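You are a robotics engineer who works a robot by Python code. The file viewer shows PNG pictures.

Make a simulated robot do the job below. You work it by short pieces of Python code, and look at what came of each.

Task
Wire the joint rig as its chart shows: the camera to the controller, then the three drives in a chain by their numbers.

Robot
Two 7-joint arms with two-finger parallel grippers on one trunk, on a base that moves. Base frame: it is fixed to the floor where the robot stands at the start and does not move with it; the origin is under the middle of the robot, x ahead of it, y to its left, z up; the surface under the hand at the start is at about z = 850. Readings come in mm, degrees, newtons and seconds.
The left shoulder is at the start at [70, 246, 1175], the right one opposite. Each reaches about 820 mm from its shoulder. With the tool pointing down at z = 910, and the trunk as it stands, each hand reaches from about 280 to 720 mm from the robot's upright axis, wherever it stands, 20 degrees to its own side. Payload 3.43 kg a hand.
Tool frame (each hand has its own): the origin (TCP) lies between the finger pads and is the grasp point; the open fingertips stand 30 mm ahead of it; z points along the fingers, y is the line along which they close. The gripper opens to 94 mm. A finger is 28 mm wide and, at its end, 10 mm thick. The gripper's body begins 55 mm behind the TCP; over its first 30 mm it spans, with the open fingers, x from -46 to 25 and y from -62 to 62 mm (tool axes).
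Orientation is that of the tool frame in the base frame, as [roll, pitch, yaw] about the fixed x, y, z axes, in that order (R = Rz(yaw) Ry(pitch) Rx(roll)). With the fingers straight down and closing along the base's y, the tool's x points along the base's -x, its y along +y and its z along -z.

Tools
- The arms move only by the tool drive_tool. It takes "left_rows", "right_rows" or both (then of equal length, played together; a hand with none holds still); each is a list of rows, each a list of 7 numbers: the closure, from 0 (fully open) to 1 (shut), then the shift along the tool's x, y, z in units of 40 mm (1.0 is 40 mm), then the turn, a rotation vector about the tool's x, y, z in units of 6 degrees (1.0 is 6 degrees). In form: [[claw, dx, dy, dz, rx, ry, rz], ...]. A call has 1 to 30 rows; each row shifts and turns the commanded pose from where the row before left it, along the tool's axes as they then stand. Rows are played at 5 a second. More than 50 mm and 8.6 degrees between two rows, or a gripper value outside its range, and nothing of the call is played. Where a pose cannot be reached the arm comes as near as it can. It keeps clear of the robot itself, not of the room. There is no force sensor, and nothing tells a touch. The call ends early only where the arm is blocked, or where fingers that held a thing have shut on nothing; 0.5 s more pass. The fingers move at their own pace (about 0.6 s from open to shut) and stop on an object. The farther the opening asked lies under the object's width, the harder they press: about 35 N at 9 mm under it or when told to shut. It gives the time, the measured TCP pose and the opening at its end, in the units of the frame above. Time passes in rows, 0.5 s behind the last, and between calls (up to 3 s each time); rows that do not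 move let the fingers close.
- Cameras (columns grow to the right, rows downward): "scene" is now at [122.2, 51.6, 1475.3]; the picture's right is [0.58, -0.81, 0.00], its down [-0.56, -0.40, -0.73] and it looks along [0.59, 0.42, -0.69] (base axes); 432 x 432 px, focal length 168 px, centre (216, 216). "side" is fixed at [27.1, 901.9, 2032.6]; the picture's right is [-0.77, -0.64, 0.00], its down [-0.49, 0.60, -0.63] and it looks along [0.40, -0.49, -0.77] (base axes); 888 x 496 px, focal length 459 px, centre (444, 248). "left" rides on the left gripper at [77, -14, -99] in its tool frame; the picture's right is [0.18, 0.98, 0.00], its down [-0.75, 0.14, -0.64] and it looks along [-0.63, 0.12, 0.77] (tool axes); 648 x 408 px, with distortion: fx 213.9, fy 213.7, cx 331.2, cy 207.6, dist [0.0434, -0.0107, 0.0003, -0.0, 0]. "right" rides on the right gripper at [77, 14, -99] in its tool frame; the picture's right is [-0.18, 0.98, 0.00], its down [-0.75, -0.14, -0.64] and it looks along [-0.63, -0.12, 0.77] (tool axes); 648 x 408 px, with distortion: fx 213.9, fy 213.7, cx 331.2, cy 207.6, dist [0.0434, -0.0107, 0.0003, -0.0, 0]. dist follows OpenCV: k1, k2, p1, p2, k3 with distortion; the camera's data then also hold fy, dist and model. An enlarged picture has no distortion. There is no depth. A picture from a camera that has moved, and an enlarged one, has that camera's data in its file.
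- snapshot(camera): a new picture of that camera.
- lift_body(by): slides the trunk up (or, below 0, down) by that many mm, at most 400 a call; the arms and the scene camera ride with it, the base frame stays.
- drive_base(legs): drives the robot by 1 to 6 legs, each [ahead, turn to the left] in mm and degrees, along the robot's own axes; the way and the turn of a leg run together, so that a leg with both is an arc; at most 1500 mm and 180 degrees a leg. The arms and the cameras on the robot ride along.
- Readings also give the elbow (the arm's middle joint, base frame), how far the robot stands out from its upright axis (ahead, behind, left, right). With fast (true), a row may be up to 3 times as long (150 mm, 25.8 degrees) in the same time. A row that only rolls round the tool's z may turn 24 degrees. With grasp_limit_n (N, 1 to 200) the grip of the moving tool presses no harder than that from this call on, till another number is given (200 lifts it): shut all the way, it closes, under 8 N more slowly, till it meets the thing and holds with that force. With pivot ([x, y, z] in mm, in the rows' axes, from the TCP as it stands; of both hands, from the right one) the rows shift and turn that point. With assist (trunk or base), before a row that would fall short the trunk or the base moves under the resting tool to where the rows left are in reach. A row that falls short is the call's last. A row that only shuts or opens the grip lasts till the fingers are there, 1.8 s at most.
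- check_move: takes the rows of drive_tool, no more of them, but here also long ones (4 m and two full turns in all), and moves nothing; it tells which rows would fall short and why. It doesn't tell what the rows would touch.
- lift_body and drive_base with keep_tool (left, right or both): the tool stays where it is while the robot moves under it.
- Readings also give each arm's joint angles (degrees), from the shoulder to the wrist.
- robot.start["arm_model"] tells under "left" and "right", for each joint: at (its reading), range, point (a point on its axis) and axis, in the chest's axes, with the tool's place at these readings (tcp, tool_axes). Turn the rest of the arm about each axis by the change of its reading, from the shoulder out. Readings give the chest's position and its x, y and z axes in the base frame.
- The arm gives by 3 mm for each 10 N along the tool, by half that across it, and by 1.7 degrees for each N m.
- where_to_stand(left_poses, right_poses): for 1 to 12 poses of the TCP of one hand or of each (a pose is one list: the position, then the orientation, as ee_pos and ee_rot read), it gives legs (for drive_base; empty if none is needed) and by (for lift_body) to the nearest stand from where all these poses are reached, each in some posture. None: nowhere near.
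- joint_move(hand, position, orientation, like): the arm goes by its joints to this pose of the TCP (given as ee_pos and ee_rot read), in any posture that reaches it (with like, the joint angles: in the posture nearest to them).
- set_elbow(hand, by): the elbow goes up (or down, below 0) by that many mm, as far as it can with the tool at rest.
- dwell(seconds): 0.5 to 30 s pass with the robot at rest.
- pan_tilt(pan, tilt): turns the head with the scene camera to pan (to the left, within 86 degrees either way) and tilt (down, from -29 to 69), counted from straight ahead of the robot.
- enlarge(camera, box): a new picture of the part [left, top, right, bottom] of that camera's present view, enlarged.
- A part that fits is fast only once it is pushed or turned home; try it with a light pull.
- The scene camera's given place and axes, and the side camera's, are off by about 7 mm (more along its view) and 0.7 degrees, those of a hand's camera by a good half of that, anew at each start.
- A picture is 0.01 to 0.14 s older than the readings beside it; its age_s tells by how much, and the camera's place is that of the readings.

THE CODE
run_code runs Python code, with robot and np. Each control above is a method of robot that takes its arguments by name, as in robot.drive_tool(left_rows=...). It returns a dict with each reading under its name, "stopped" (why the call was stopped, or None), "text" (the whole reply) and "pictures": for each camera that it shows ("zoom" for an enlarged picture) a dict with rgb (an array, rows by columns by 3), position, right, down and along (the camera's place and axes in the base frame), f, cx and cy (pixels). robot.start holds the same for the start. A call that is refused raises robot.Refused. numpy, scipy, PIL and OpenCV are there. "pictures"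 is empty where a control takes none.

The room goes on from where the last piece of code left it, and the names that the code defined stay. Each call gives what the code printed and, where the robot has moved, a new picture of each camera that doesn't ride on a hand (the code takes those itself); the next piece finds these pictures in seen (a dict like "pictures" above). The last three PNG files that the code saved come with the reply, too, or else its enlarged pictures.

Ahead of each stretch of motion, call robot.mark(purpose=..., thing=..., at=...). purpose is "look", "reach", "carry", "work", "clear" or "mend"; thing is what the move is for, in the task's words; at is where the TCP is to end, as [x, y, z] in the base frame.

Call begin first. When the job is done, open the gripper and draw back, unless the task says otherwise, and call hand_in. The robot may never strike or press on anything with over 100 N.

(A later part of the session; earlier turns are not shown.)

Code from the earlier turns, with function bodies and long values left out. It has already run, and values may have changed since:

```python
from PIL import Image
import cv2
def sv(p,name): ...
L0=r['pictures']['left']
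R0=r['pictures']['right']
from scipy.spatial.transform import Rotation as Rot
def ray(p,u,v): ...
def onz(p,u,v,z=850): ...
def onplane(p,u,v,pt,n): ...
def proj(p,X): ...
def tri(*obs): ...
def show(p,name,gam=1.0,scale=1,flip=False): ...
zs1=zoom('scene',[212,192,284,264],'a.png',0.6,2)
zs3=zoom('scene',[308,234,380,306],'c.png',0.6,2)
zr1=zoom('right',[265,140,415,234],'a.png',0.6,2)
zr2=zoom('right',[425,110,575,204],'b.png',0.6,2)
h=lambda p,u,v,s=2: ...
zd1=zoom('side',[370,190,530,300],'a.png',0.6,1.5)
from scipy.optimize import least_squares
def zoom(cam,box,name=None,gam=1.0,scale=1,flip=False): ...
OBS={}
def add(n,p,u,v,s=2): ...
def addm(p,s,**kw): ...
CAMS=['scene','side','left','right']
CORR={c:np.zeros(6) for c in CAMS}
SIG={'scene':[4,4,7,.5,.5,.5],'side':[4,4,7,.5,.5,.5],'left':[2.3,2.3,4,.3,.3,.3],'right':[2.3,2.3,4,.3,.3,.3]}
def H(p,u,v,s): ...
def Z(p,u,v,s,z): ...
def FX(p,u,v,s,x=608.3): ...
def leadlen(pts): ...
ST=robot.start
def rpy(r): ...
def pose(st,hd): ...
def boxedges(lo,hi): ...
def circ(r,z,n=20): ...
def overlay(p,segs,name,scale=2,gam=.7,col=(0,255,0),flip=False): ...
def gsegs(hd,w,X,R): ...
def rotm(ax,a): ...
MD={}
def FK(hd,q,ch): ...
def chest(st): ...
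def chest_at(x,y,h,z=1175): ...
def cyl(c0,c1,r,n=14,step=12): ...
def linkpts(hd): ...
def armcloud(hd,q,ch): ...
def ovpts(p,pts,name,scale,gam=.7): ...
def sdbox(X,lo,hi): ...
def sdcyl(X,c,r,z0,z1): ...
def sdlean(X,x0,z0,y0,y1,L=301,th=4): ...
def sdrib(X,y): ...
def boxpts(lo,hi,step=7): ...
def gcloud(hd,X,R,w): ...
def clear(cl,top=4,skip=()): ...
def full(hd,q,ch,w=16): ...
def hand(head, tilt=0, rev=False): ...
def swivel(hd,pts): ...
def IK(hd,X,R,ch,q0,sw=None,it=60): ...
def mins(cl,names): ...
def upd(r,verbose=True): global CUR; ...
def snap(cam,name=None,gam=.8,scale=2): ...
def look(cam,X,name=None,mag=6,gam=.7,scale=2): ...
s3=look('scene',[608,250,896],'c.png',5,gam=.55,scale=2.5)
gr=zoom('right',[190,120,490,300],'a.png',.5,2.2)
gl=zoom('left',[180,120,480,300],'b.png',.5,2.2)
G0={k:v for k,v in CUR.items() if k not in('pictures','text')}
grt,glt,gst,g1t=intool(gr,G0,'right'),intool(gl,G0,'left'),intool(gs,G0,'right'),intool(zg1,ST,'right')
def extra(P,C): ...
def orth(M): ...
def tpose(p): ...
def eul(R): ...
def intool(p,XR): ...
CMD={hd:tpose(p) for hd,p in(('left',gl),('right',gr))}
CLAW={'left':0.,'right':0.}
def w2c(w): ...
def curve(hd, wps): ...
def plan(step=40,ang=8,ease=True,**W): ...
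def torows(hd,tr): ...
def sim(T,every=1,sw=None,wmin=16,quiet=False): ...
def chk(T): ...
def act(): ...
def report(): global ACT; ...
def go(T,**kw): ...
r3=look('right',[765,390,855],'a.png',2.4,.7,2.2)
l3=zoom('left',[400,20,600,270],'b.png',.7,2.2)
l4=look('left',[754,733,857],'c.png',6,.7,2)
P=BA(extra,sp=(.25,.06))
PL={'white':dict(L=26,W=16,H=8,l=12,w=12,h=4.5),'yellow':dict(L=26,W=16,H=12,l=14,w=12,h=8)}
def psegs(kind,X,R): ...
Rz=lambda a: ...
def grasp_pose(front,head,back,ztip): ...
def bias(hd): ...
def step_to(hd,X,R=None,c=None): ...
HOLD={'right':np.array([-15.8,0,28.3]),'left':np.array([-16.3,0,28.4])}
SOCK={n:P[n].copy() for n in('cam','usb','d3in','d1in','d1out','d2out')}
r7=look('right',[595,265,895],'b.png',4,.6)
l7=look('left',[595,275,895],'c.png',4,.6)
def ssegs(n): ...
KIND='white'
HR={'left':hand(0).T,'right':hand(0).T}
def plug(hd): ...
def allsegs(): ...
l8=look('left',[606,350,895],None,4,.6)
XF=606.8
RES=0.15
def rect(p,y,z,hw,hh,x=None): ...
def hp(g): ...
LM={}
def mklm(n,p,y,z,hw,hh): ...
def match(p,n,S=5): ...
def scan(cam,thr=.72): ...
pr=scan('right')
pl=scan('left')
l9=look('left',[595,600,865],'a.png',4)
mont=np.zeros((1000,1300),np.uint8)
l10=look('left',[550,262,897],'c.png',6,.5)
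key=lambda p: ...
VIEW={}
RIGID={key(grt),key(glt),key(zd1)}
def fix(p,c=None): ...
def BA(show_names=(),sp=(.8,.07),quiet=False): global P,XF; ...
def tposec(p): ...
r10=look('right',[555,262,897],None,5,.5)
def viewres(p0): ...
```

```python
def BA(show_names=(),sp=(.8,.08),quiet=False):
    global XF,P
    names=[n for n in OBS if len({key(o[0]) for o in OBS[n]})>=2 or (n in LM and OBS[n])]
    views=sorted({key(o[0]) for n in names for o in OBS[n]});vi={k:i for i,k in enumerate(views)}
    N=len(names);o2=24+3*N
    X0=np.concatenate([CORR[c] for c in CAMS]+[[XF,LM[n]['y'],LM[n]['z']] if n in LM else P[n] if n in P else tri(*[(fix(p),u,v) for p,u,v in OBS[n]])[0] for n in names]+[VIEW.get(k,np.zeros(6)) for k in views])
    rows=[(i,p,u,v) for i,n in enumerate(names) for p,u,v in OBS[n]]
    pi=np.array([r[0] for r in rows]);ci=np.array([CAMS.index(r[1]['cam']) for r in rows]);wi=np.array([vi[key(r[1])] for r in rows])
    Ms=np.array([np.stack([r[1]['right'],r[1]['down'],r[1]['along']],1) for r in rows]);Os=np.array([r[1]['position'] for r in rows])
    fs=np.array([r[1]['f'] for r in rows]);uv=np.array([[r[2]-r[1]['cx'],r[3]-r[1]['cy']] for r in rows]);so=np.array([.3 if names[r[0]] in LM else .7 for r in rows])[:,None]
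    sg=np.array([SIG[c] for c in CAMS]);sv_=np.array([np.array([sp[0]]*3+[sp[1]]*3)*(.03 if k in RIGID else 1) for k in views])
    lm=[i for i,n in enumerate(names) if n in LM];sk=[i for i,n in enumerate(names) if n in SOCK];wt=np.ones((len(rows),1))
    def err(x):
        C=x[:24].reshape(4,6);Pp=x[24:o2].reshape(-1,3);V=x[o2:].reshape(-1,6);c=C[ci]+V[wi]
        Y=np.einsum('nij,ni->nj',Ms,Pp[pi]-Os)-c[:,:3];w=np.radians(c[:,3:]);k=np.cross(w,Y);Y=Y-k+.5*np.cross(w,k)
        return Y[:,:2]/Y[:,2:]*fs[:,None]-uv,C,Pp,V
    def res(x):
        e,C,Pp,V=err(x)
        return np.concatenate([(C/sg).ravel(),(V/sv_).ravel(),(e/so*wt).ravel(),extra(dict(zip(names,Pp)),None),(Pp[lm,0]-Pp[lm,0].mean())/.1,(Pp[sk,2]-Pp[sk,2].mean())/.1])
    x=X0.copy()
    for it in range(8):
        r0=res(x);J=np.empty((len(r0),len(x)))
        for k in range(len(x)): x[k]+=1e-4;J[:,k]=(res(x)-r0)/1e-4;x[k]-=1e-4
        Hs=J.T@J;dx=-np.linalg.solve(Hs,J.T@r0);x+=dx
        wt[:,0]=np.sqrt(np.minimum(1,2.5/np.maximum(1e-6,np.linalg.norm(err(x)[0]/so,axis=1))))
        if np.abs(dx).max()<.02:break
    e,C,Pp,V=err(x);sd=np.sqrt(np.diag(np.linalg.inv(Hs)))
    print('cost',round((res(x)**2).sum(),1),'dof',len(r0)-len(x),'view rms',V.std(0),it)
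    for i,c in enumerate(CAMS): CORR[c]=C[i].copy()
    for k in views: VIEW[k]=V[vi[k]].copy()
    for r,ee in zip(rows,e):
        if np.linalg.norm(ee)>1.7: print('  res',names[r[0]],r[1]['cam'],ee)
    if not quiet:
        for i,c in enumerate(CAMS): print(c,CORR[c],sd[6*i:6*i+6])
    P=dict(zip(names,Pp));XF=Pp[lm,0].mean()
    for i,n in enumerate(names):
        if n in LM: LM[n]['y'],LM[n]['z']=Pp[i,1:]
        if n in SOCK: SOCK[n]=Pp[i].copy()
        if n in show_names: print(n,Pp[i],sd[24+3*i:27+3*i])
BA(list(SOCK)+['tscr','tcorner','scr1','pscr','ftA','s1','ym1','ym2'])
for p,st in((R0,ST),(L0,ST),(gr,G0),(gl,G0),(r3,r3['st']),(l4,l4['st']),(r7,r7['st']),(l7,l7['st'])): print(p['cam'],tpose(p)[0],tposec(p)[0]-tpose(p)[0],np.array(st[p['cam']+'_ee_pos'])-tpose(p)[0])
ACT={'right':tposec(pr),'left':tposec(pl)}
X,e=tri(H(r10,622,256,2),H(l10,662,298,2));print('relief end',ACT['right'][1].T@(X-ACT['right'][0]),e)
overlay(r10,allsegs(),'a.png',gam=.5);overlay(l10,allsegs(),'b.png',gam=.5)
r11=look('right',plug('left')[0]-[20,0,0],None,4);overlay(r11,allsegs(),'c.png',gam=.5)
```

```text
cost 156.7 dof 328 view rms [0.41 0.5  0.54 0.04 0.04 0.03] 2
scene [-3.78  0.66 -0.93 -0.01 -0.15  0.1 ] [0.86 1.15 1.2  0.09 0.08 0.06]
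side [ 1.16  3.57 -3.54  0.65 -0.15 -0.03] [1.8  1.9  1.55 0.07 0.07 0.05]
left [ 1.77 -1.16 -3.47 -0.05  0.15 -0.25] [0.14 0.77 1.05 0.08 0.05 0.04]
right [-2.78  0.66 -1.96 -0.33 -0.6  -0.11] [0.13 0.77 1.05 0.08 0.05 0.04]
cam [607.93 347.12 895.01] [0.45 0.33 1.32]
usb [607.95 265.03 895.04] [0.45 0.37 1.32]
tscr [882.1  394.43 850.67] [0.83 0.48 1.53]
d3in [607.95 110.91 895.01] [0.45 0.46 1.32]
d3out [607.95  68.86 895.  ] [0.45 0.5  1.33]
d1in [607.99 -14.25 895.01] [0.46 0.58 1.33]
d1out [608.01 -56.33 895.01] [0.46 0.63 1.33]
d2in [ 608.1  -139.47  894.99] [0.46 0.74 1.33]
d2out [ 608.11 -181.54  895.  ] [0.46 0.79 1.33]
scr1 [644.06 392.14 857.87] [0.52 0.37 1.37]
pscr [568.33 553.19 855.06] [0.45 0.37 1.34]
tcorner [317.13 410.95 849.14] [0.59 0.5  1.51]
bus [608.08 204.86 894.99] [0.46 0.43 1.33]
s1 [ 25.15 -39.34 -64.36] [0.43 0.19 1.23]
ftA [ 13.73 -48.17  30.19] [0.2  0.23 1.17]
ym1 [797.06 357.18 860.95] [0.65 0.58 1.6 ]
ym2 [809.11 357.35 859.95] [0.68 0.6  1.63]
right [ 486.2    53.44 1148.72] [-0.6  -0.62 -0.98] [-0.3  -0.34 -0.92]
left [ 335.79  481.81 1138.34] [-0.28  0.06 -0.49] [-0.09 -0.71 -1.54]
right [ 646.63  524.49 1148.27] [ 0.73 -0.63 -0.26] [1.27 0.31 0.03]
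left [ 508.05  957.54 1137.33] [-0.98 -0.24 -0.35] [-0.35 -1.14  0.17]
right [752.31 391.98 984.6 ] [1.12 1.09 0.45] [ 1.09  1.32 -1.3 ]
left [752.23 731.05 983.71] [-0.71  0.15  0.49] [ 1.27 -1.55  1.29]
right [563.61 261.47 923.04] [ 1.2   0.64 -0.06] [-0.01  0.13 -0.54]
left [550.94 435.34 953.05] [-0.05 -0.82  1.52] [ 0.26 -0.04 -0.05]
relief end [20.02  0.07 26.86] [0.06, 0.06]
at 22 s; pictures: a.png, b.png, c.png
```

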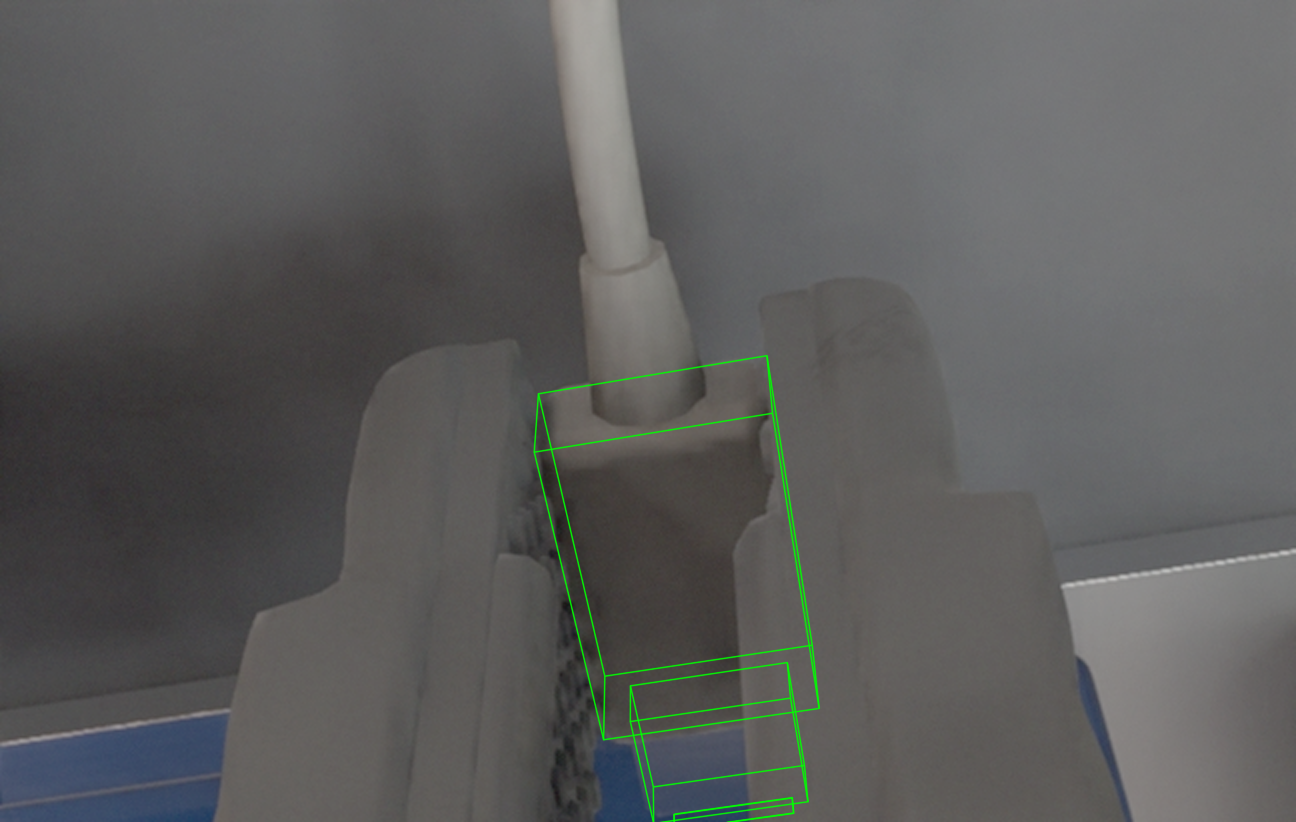

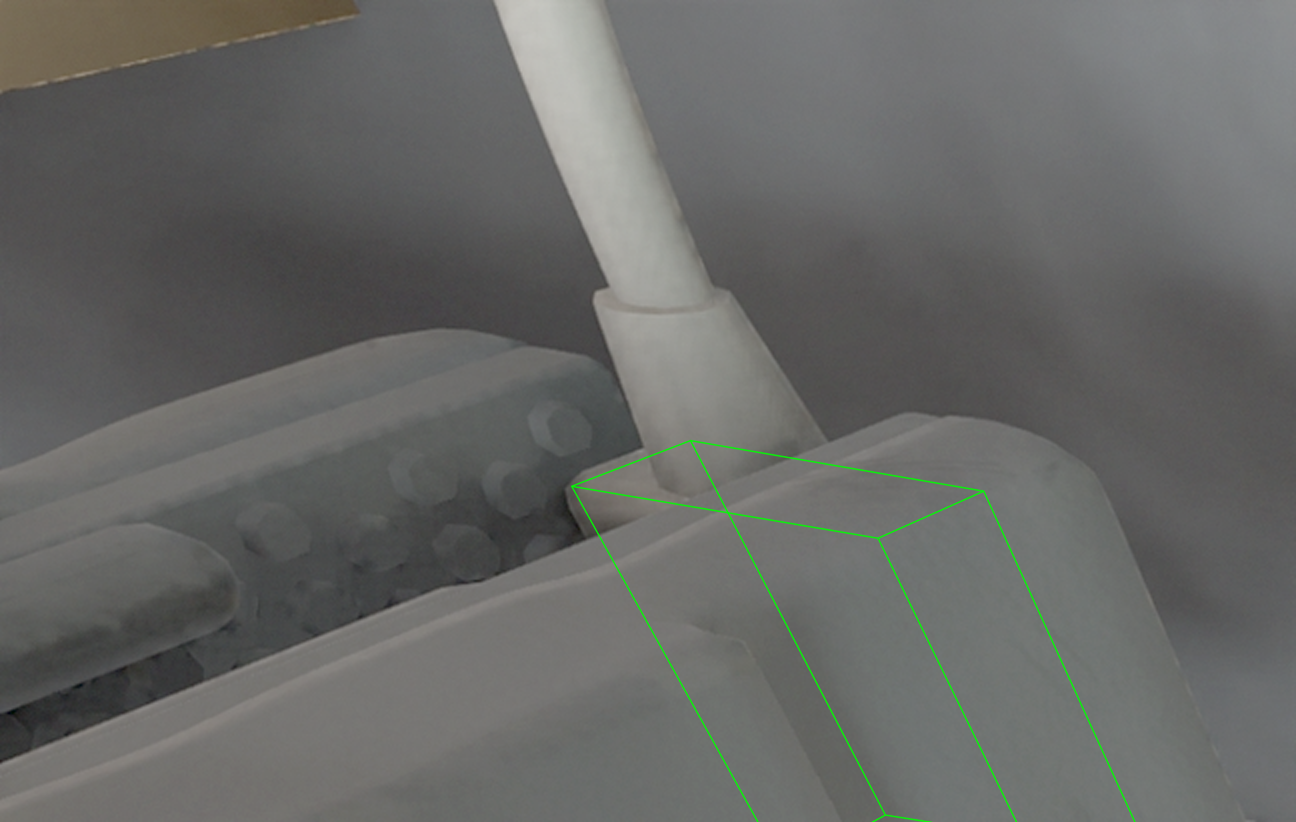

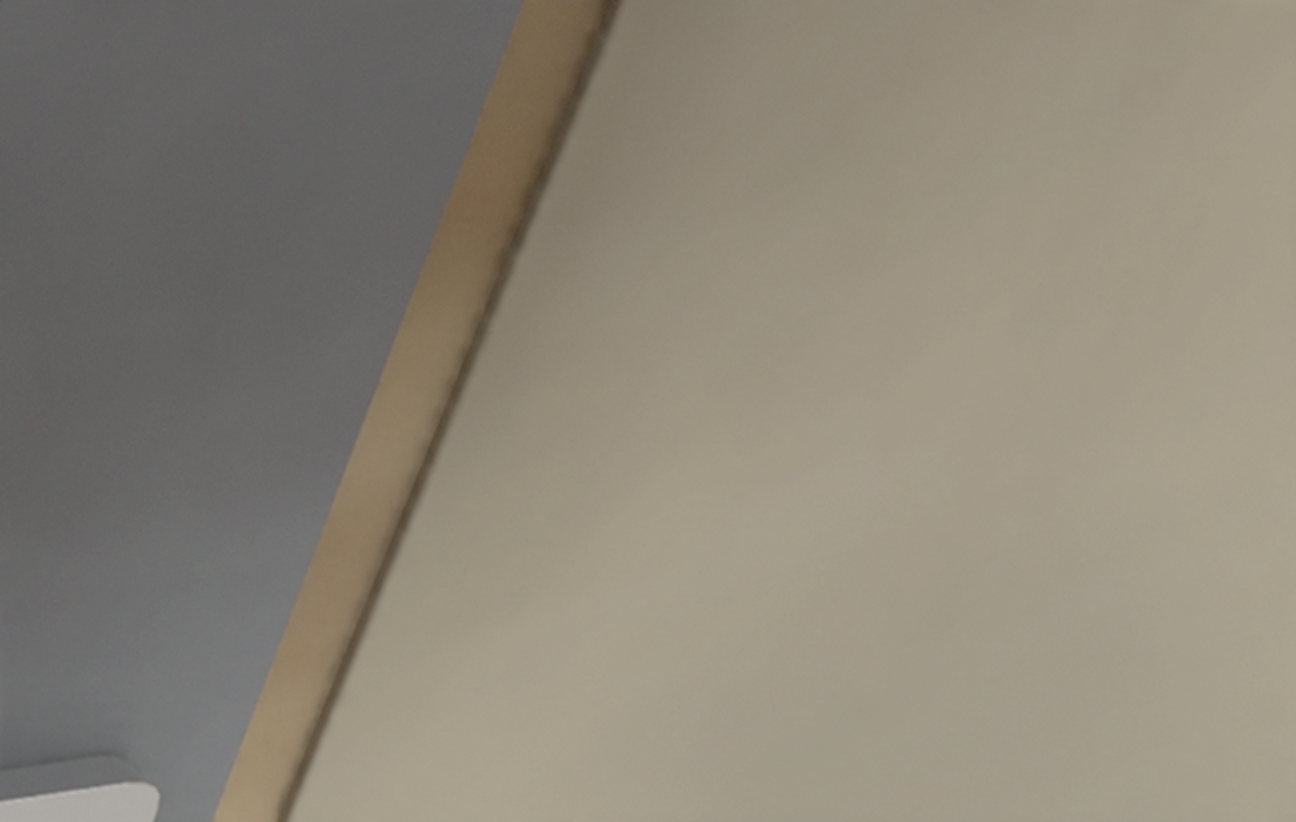

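```python
TZ=850.4
HOLD['right']=np.array([-15.1,0.1,27.2]);PL['white']['l']=11
def locate(cam,thr=.85,verbose=True):
    p=snap(cam);Hh,Ww=p['rgb'].shape[:2];q=fix(p);zs=[];ob=[]
    for n,L in LM.items():
        X=np.array([XF,L['y'],L['z']]);u,v=proj(q,X)[0];D=X-q['position']
        if D@q['along']<.45*np.linalg.norm(D) or D[0]<.2*np.linalg.norm(D) or not(8<u<Ww-8 and 8<v<(275 if cam in MD else Hh-8)): continue
        z=next((z for z in zs if rect(z,L['y'],L['z'],L['hw']+5,L['hh']+5)[1]>.999),None)
        if z is None: z=look(cam,X,None,5);zs.append(z)
        m=match(z,n)
        if m and m[0]>thr: ob.append((n,z,*m[3]))
    if ob:
        f=lambda c:np.concatenate([(proj(fix(z,CORR[cam]+c),P[n])[0]-[u,v])/.3 for n,z,u,v in ob]+[c/[.8,.8,.8,.08,.08,.08]])
        s=least_squares(f,np.zeros(6));s=least_squares(f,s.x,loss='soft_l1',f_scale=2);VIEW[key(p)]=s.x
        if verbose: print('  loc',cam,[o[0] for o in ob],'rms px %.2f'%(.3*s.fun[:-6].std()),'sd',np.sqrt(np.diag(np.linalg.inv(s.jac.T@s.jac)))[:3])
    else: print('  loc',cam,'nothing')
    if cam in MD:
        ACT[cam]=tposec(p)
        if verbose: print('  true',cam,ACT[cam][0],'vs given',ACT[cam][0]-tpose(p)[0],'bias',bias(cam))
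    p['ob']=ob
    return p
def off(hd,n):
    X,R=plug(hd);l=PL[KIND]['l'];d=X+R[:,0]*l-SOCK[n];print('  tip-socket',d,'body gap %.2f'%(SOCK[n][0]-X[0]),'plug rot',np.degrees(Rot.from_matrix(R).as_rotvec()));return d
def target(hd,n,gap):
    R=HR[hd].T;return SOCK[n]-[gap,0,0]-R@HOLD[hd],R
print(bias('right'));off('right','usb')
X,R=target('right','usb',11+2.5)
robot.mark(purpose='carry',thing='white lead, controller USB',at=list(map(float,X)))
r=go({'right':[step_to('right',X-[6,0,0]),step_to('right',X)]})
locate('right');off('right','usb')
r12=look('right',SOCK['usb']-[8,0,0],None,6);overlay(r12,allsegs(),'a.png',gam=.5)
```

```text
[ 1.82 -3.29 -2.02]
  tip-socket [-17.03  -2.75   0.74] body gap 28.03 plug rot [0.03 0.   0.1 ]
stopped: None t 22.5 base [161.4, 484.8, -1.4] chest [160.5, 481.4, 1175.2]
  left [551.6, 434.3, 953.3] [179.9, 0.2, -179.9] w 14.6 q [142.2, -14.0, 40.8, 104.3, -11.2, -47.2, 72.4] sw 15
  right [579.7, 266.1, 923.8] [-179.9, -0.1, -179.9] w 14.8 q [131.9, 40.5, 31.7, 121.0, 90.1, 61.4, -139.4] sw 51
  act left [551.46 435.4  952.88] err [-3.54  0.4  -2.12] rot err [ 0.19 -0.17  0.12] [(53.2, 'fing', 'camera'), (67.1, 'body', 'camera')]
  act right [578.19 266.03 923.71] err [ 0.66 -2.18 -0.55] rot err [-0.    0.07  0.02] [(13.3, 'fing', 'ctrl'), (22.3, 'body', 'ctrl')]
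  loc right ['cam', 'd3in', 'd1in', 'bus', 'd3out', 'Ld3in', 'Ld3out', 'Ld1in', 'Lcam', 'Lbus', 'N3', 'Ca'] rms px 0.30 sd [0.06 0.15 0.03]
  true right [578.36 265.94 923.34] vs given [ 0.17 -0.09 -0.37] bias [ 0.82 -2.27 -0.92]
  tip-socket [-3.5   1.04  1.09] body gap 14.50 plug rot [-0.02  0.02  0.07]
at 22 s; pictures: scene, side, a.png
```

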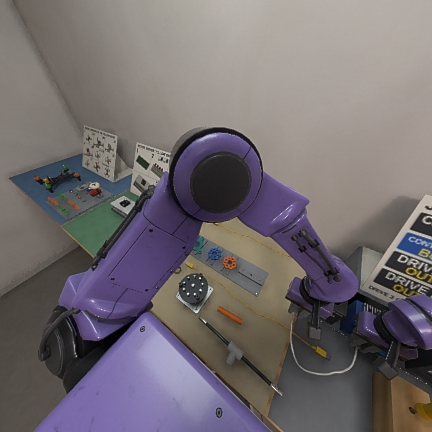

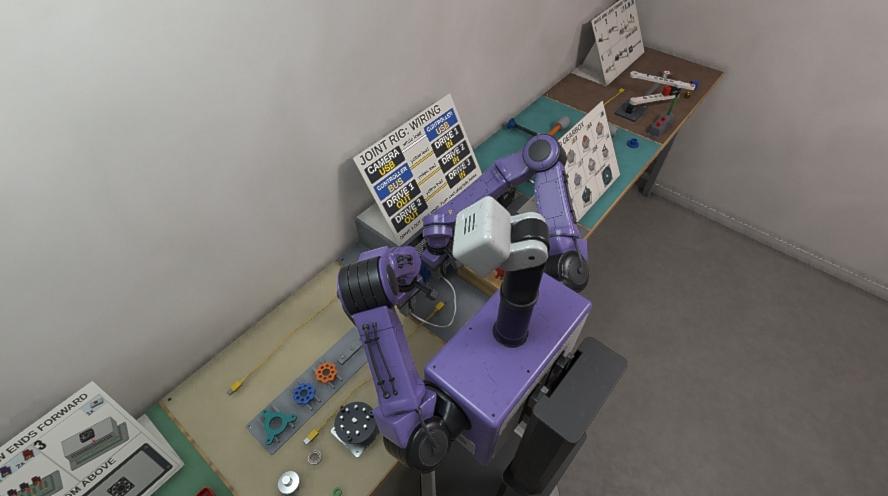

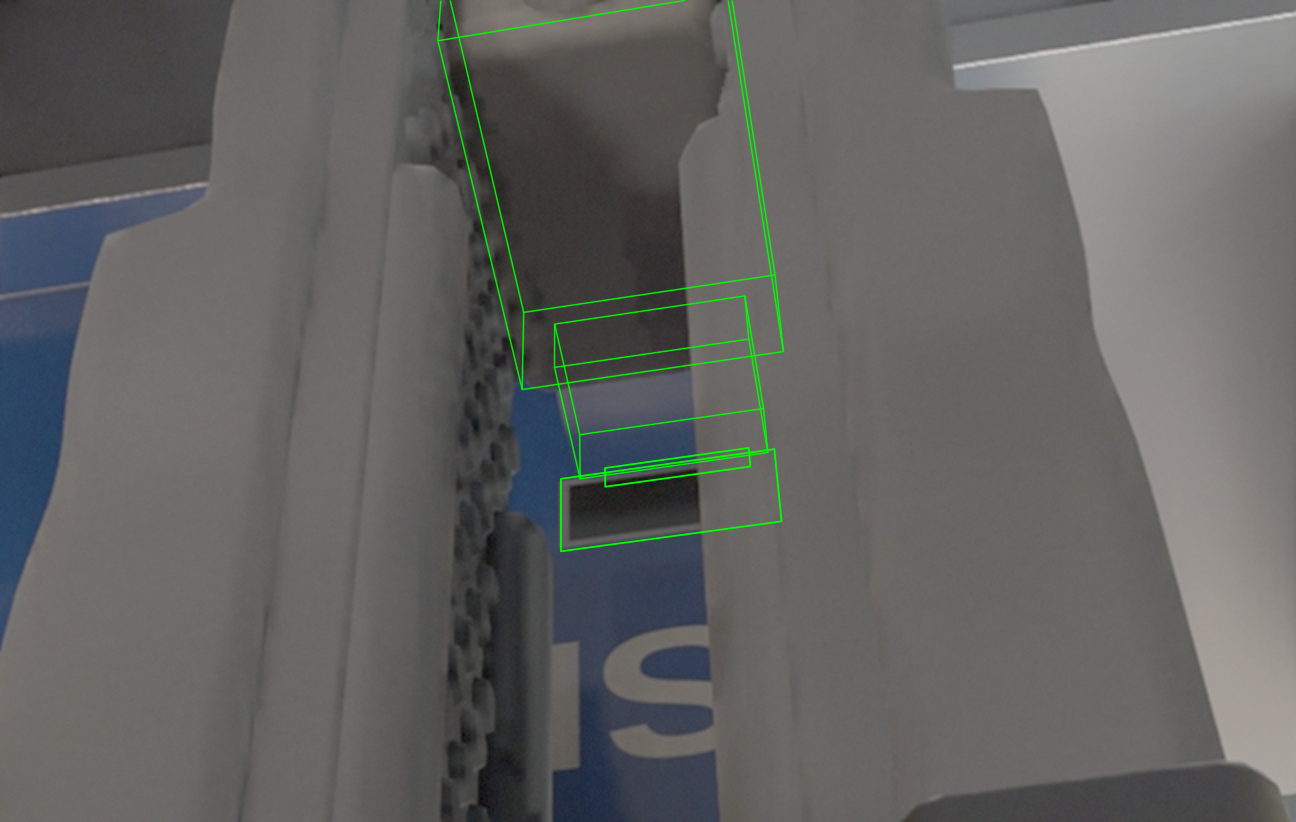

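```python
def go(T,quiet=False,**kw):
    n=len(next(iter(T.values())))
    for a in range(0,n,30):
        r=robot.drive_tool(**{hd+'_rows':torows(hd,t[a:a+30]) for hd,t in T.items()},**kw)
        for hd,t in T.items(): x,R,c=t[a:a+30][-1];CMD[hd]=(x,R);CLAW[hd]=c
        upd(r,(a+30>=n and not quiet) or bool(r['stopped']))
        ex=[l for l in r['text'].split('\n') if l.split(':')[0] not in r]
        if ex: print(ex)
        if r['stopped']: break
    if quiet: print('t',r['time'],[(hd,r[hd+'_ee_pos'],r[hd+'_gripper_width']) for hd in T]);ACT.update({hd:tpose(snap(hd)) for hd in T})
    else: report()
    return r
X,R=target('right','usb',0)
robot.mark(purpose='work',thing='white lead, controller USB',at=list(map(float,X)))
r=go({'right':[step_to('right',X-[g,0,0]) for g in(13,10.5,7.5)]},quiet=True)
locate('right');off('right','usb')
r12=look('right',SOCK['usb']-[8,0,0],'b.png',6,.45);overlay(r12,allsegs(),'a.png',gam=.5)
```

```text
t 23.5 [('right', [584.8, 264.8, 921.5], 14.8)]
  loc right ['cam', 'd3in', 'd1in', 'bus', 'd3out', 'Ld3in', 'Ld3out', 'Lcam', 'Lbus', 'N3', 'Ca', 'Cb', 'Kc'] rms px 0.36 sd [0.05 0.14 0.03]
  true right [584.33 266.   922.43] vs given [0.72 0.29 0.17] bias [-0.19 -1.2  -0.73]
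  tip-socket [2.31 1.08 0.03] body gap 8.69 plug rot [ 0.02  0.36 -0.02]
at 23 s; pictures: scene, side, b.png, a.png
```

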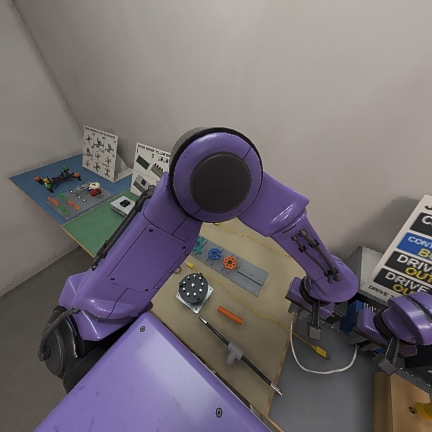

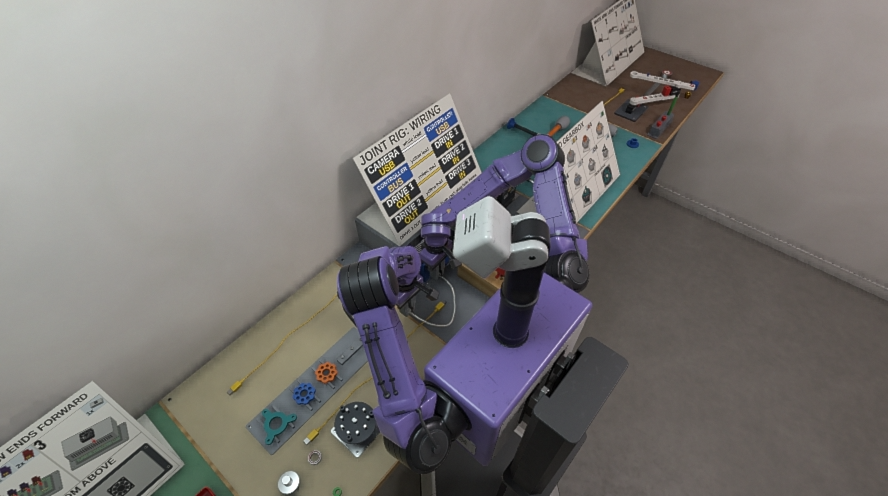

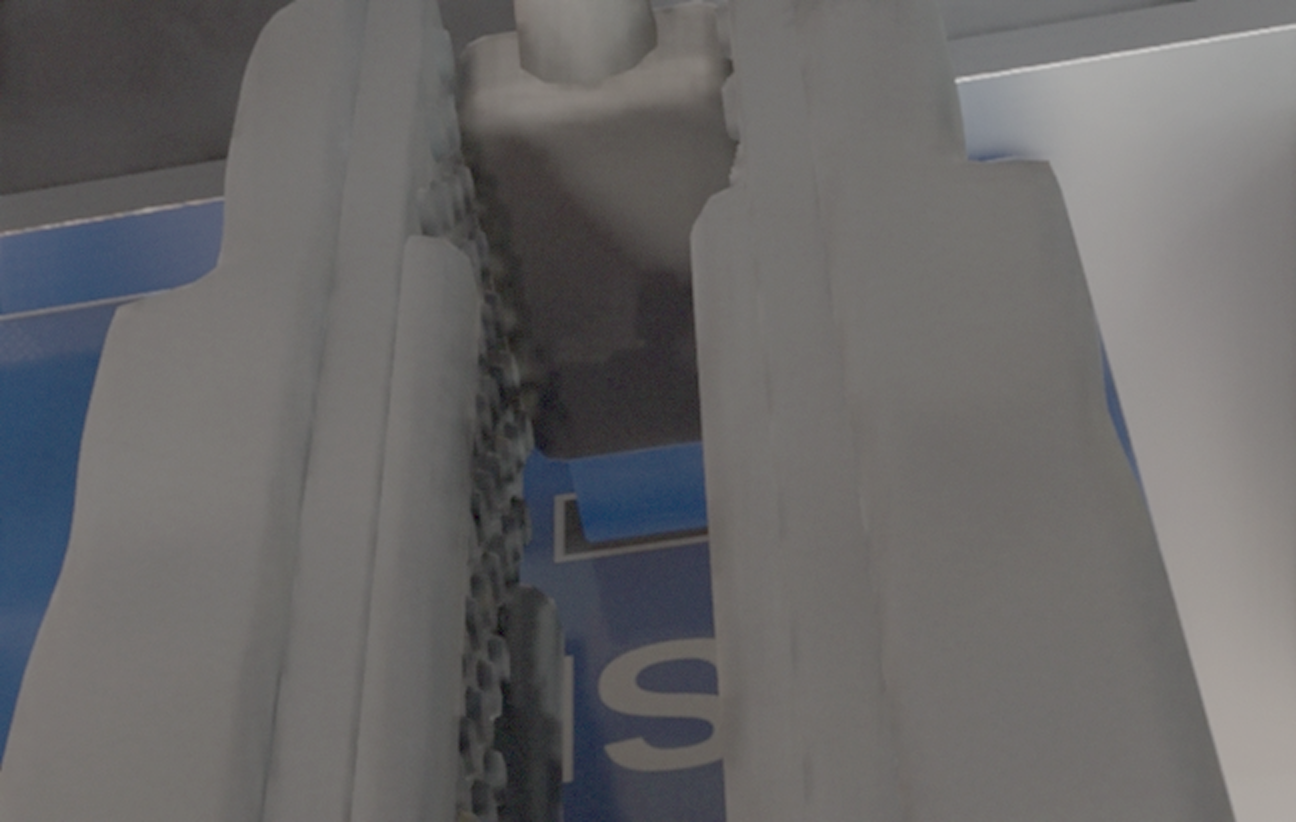

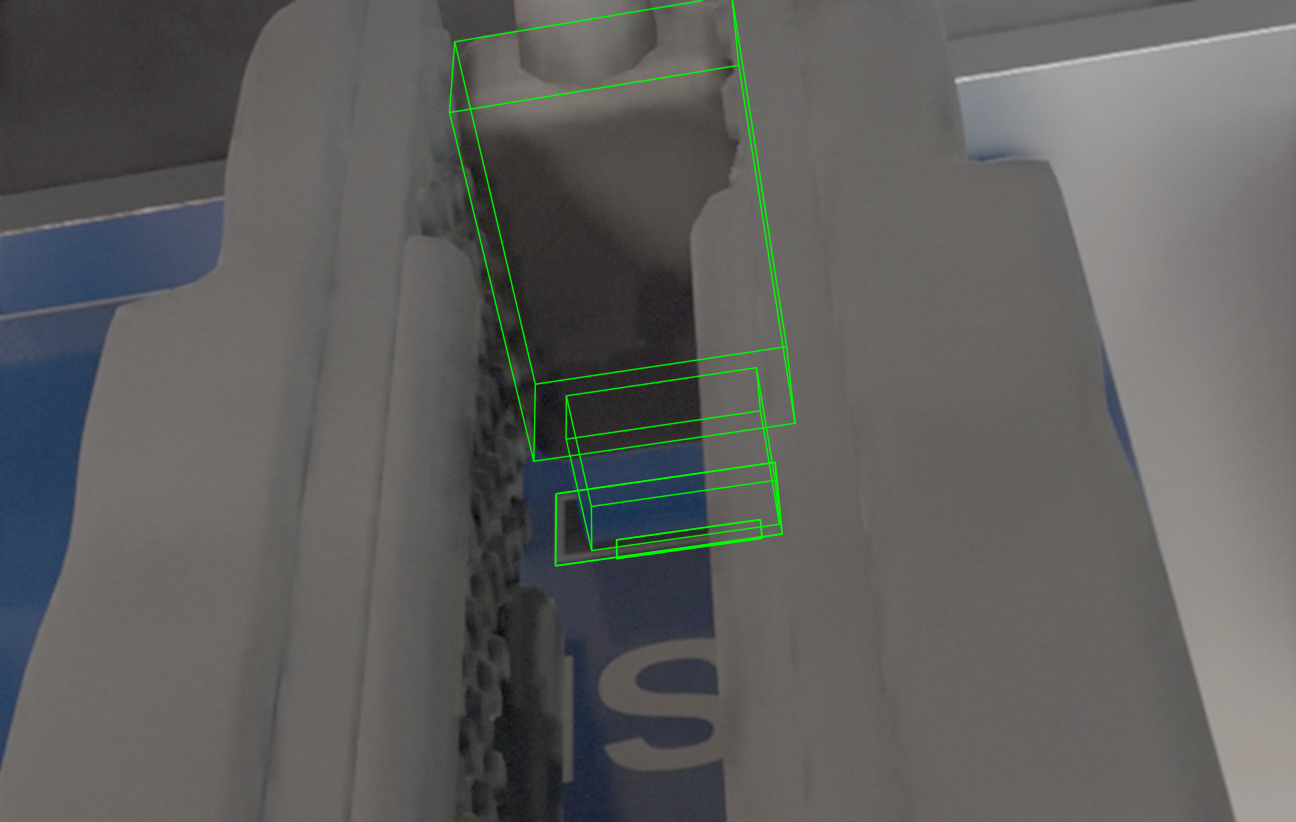

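```python
def rel(hd,ds,c=None): return [(CMD[hd][0]+np.array(d,float),CMD[hd][1],CLAW[hd] if c is None else c) for d in ds]
r=go({'right':rel('right',[[0,-1.2,0],[0,-1.2,0],[1,-1.2,0]])},quiet=True)
locate('right');off('right','usb')
r12=look('right',SOCK['usb']-[8,0,0],'b.png',6,.45)
```

```text
t 24.2 [('right', [585.3, 265.4, 922.2], 14.8)]
  loc right ['cam', 'd3in', 'd1in', 'bus', 'd3out', 'Ld3in', 'Ld3out', 'Lcam', 'Lbus', 'N3', 'Ca', 'Cb', 'Kc'] rms px 0.38 sd [0.05 0.14 0.03]
  true right [584.9  265.64 922.37] vs given [ 0.89  0.06 -0.48] bias [-0.63 -0.37 -0.79]
  tip-socket [2.96 0.79 0.04] body gap 8.04 plug rot [0.08 0.19 0.09]
at 24 s; pictures: scene, side, b.png
```

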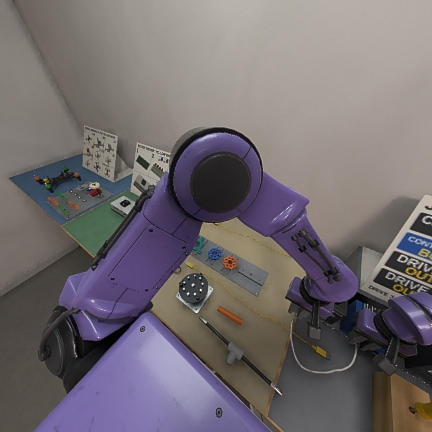

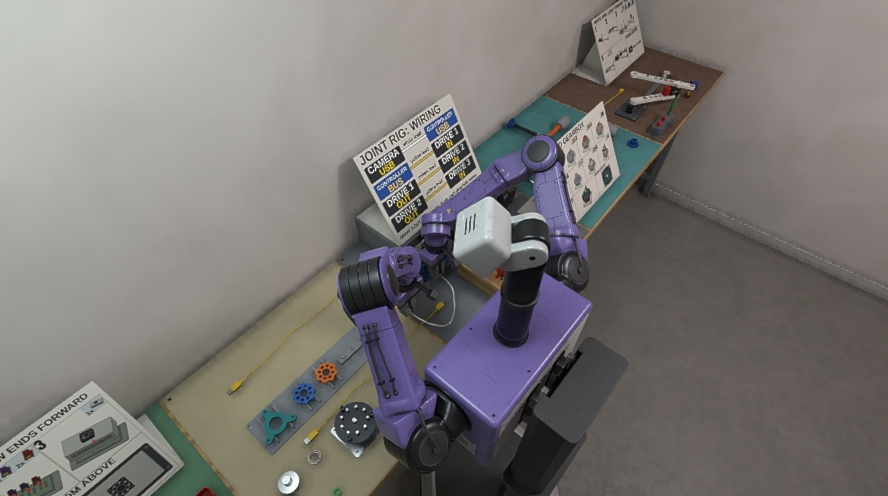

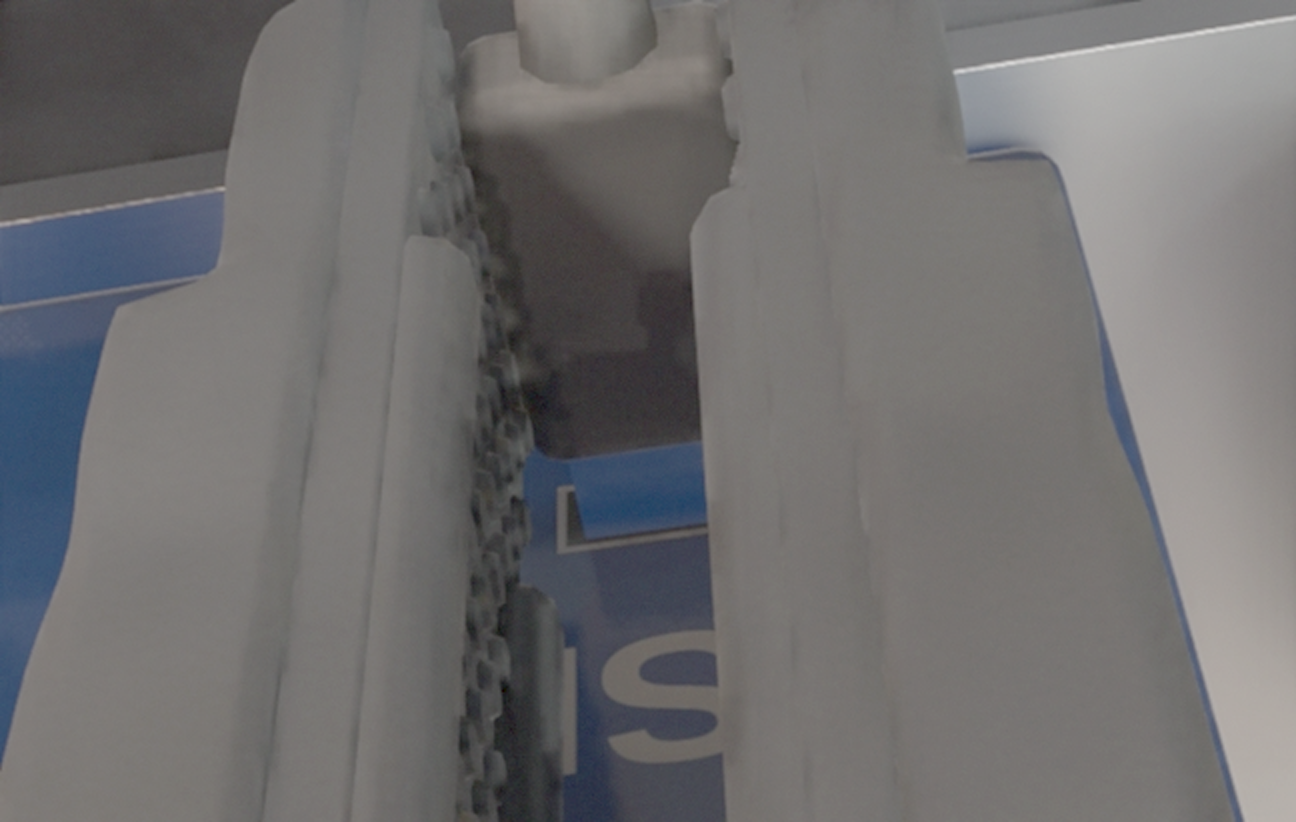

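```python
r=go({'right':rel('right',[[1,-.7,0],[3.5,-.7,0],[6,-.7,0],[8.5,-.7,0]])},quiet=True)
locate('right');off('right','usb')
r12=look('right',SOCK['usb']-[8,0,0],'b.png',6,.45)
```

```text
t 25.5 [('right', [592.2, 264.9, 922.5], 14.8)]
  loc right ['cam', 'd3in', 'd1in', 'bus', 'd3out', 'Ld3in', 'Ld3out', 'Lcam', 'Lbus', 'N3', 'Ca', 'Cb', 'Kc'] rms px 0.32 sd [0.05 0.13 0.03]
  true right [591.01 264.73 922.57] vs given [ 0.87 -0.5  -0.83] bias [-3.01 -0.57 -0.59]
  tip-socket [ 8.8  -0.08 -0.02] body gap 2.20 plug rot [0.14 0.77 0.11]
at 25 s; pictures: scene, side, b.png
```

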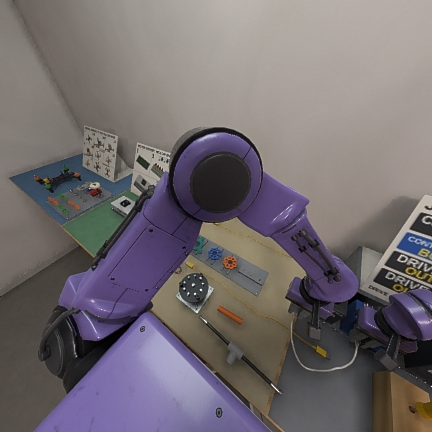

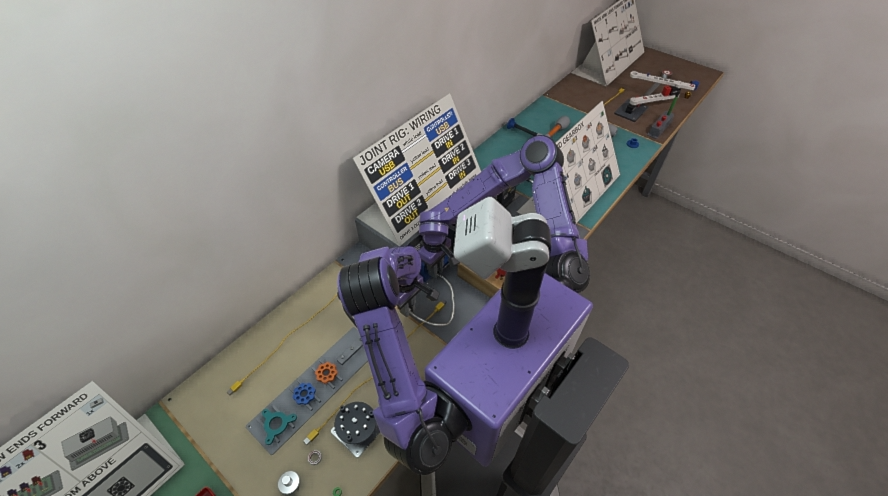

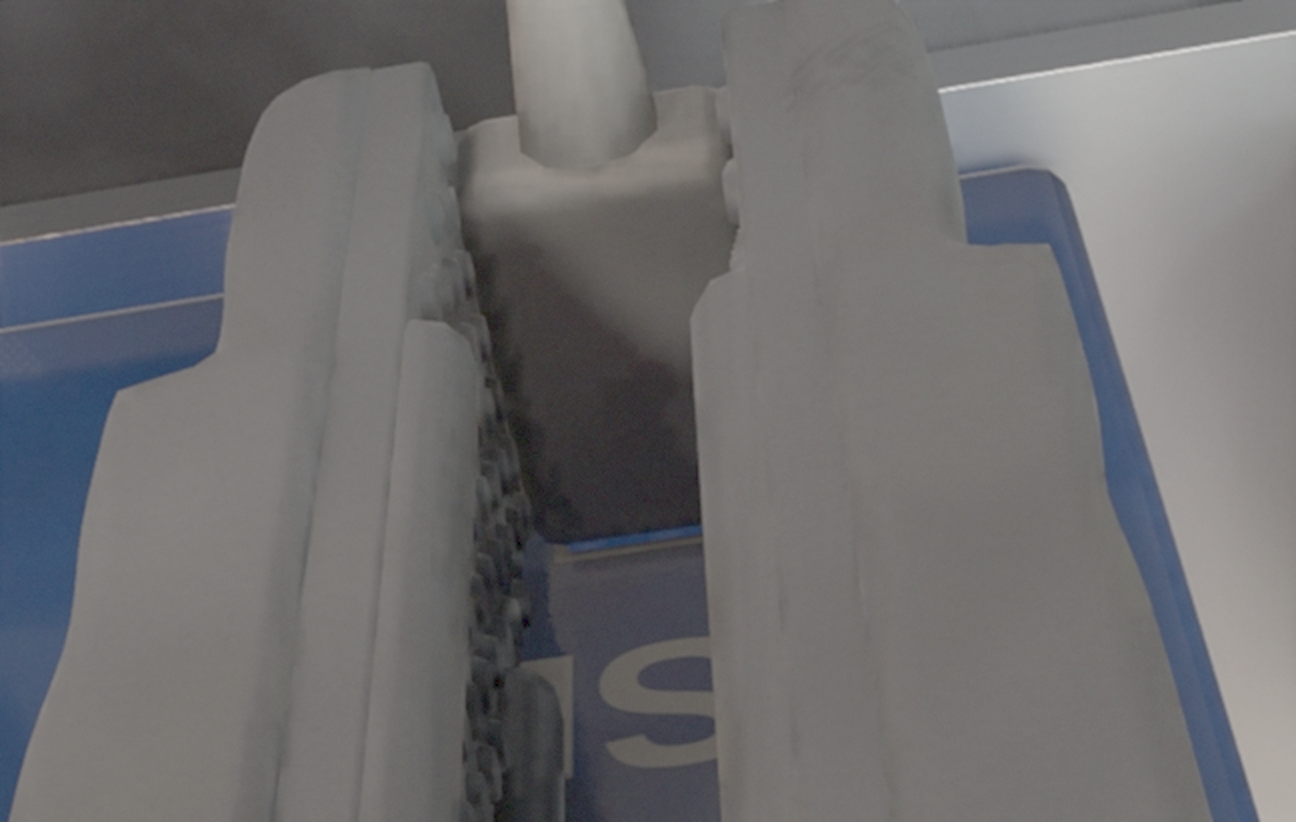

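```python
r=go({'right':rel('right',[[1.3,0,0],[2.6,0,0]])},quiet=True)
locate('right');off('right','usb')
r12=look('right',SOCK['usb']-[8,0,0],'b.png',6,.45)
l12=look('left',SOCK['usb']-[8,0,0],'c.png',4,.45)
```

```text
t 26.4 [('right', [591.8, 264.8, 922.2], 14.8)]
  loc right ['cam', 'd3in', 'd1in', 'bus', 'd3out', 'Ld3in', 'Ld3out', 'Lcam', 'Lbus', 'N3', 'Ca', 'Cb', 'Kc'] rms px 0.34 sd [0.05 0.12 0.03]
  true right [592.75 264.7  922.65] vs given [-0.05  0.13 -0.65] bias [-3.87 -0.6  -0.51]
  tip-socket [10.4  -0.12 -0.06] body gap 0.60 plug rot [0.18 1.06 0.07]
at 26 s; pictures: scene, side, b.png, c.png
```

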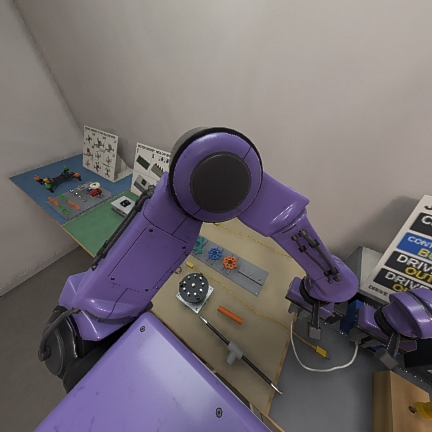

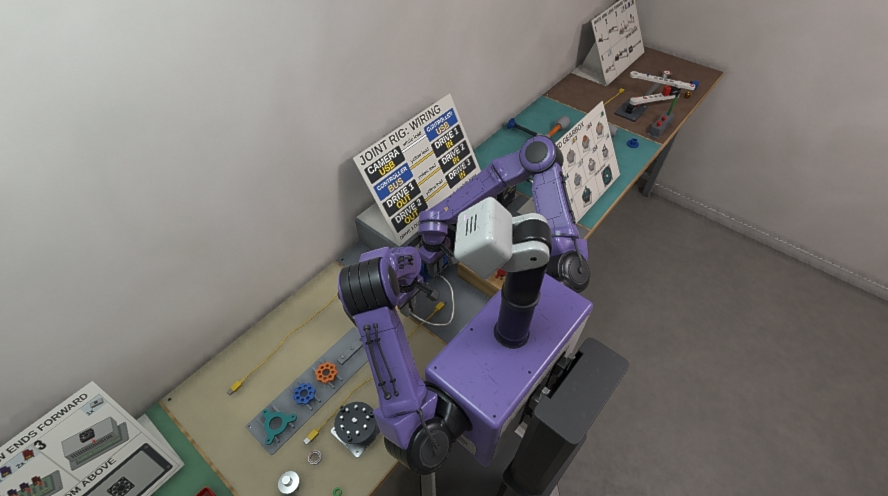

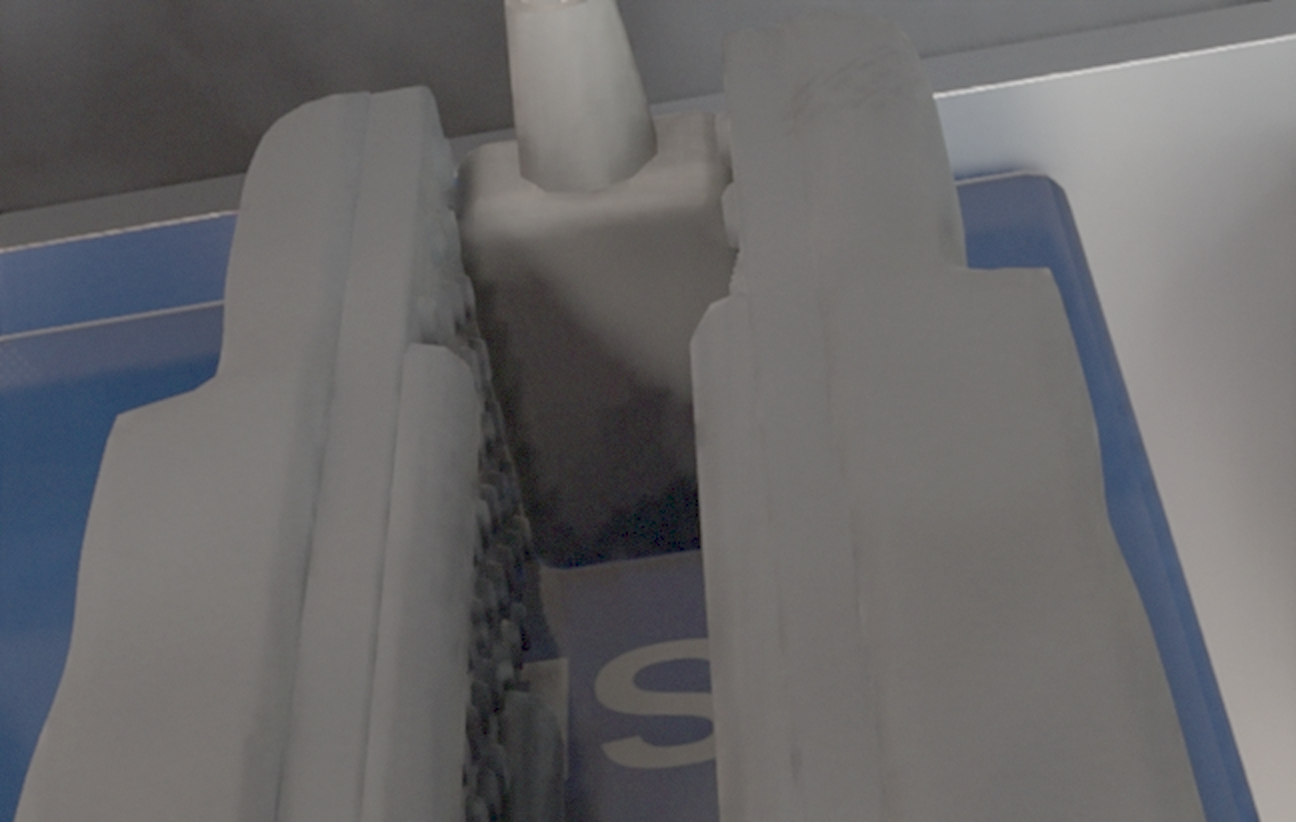

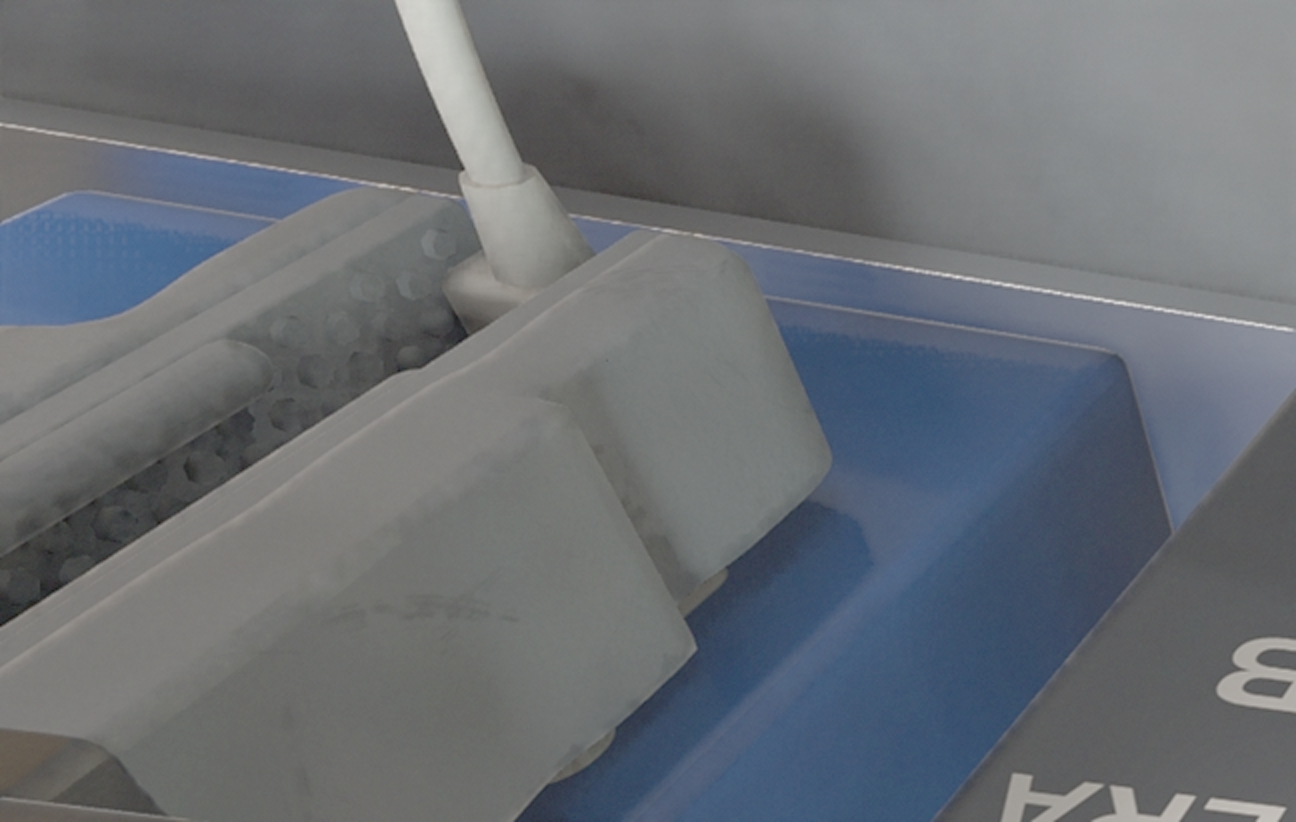

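```python
r=go({'right':rel('right',[[1.8,0,0]])},quiet=True)
locate('right');off('right','usb')
r12=look('right',SOCK['usb']-[8,0,0],'b.png',6,.45)
```

```text
t 27.0 [('right', [591.8, 264.8, 922.2], 14.8)]
  loc right ['cam', 'd3in', 'd1in', 'bus', 'd3out', 'Ld3in', 'Ld3out', 'Lcam', 'Lbus', 'N3', 'Ca', 'Cb', 'Kc'] rms px 0.36 sd [0.05 0.14 0.02]
  true right [592.73 264.72 922.6 ] vs given [-0.08  0.18 -0.63] bias [-5.7  -0.58 -0.56]
  tip-socket [10.4  -0.12 -0.09] body gap 0.60 plug rot [0.14 1.   0.05]
at 27 s; pictures: scene, side, b.png
```

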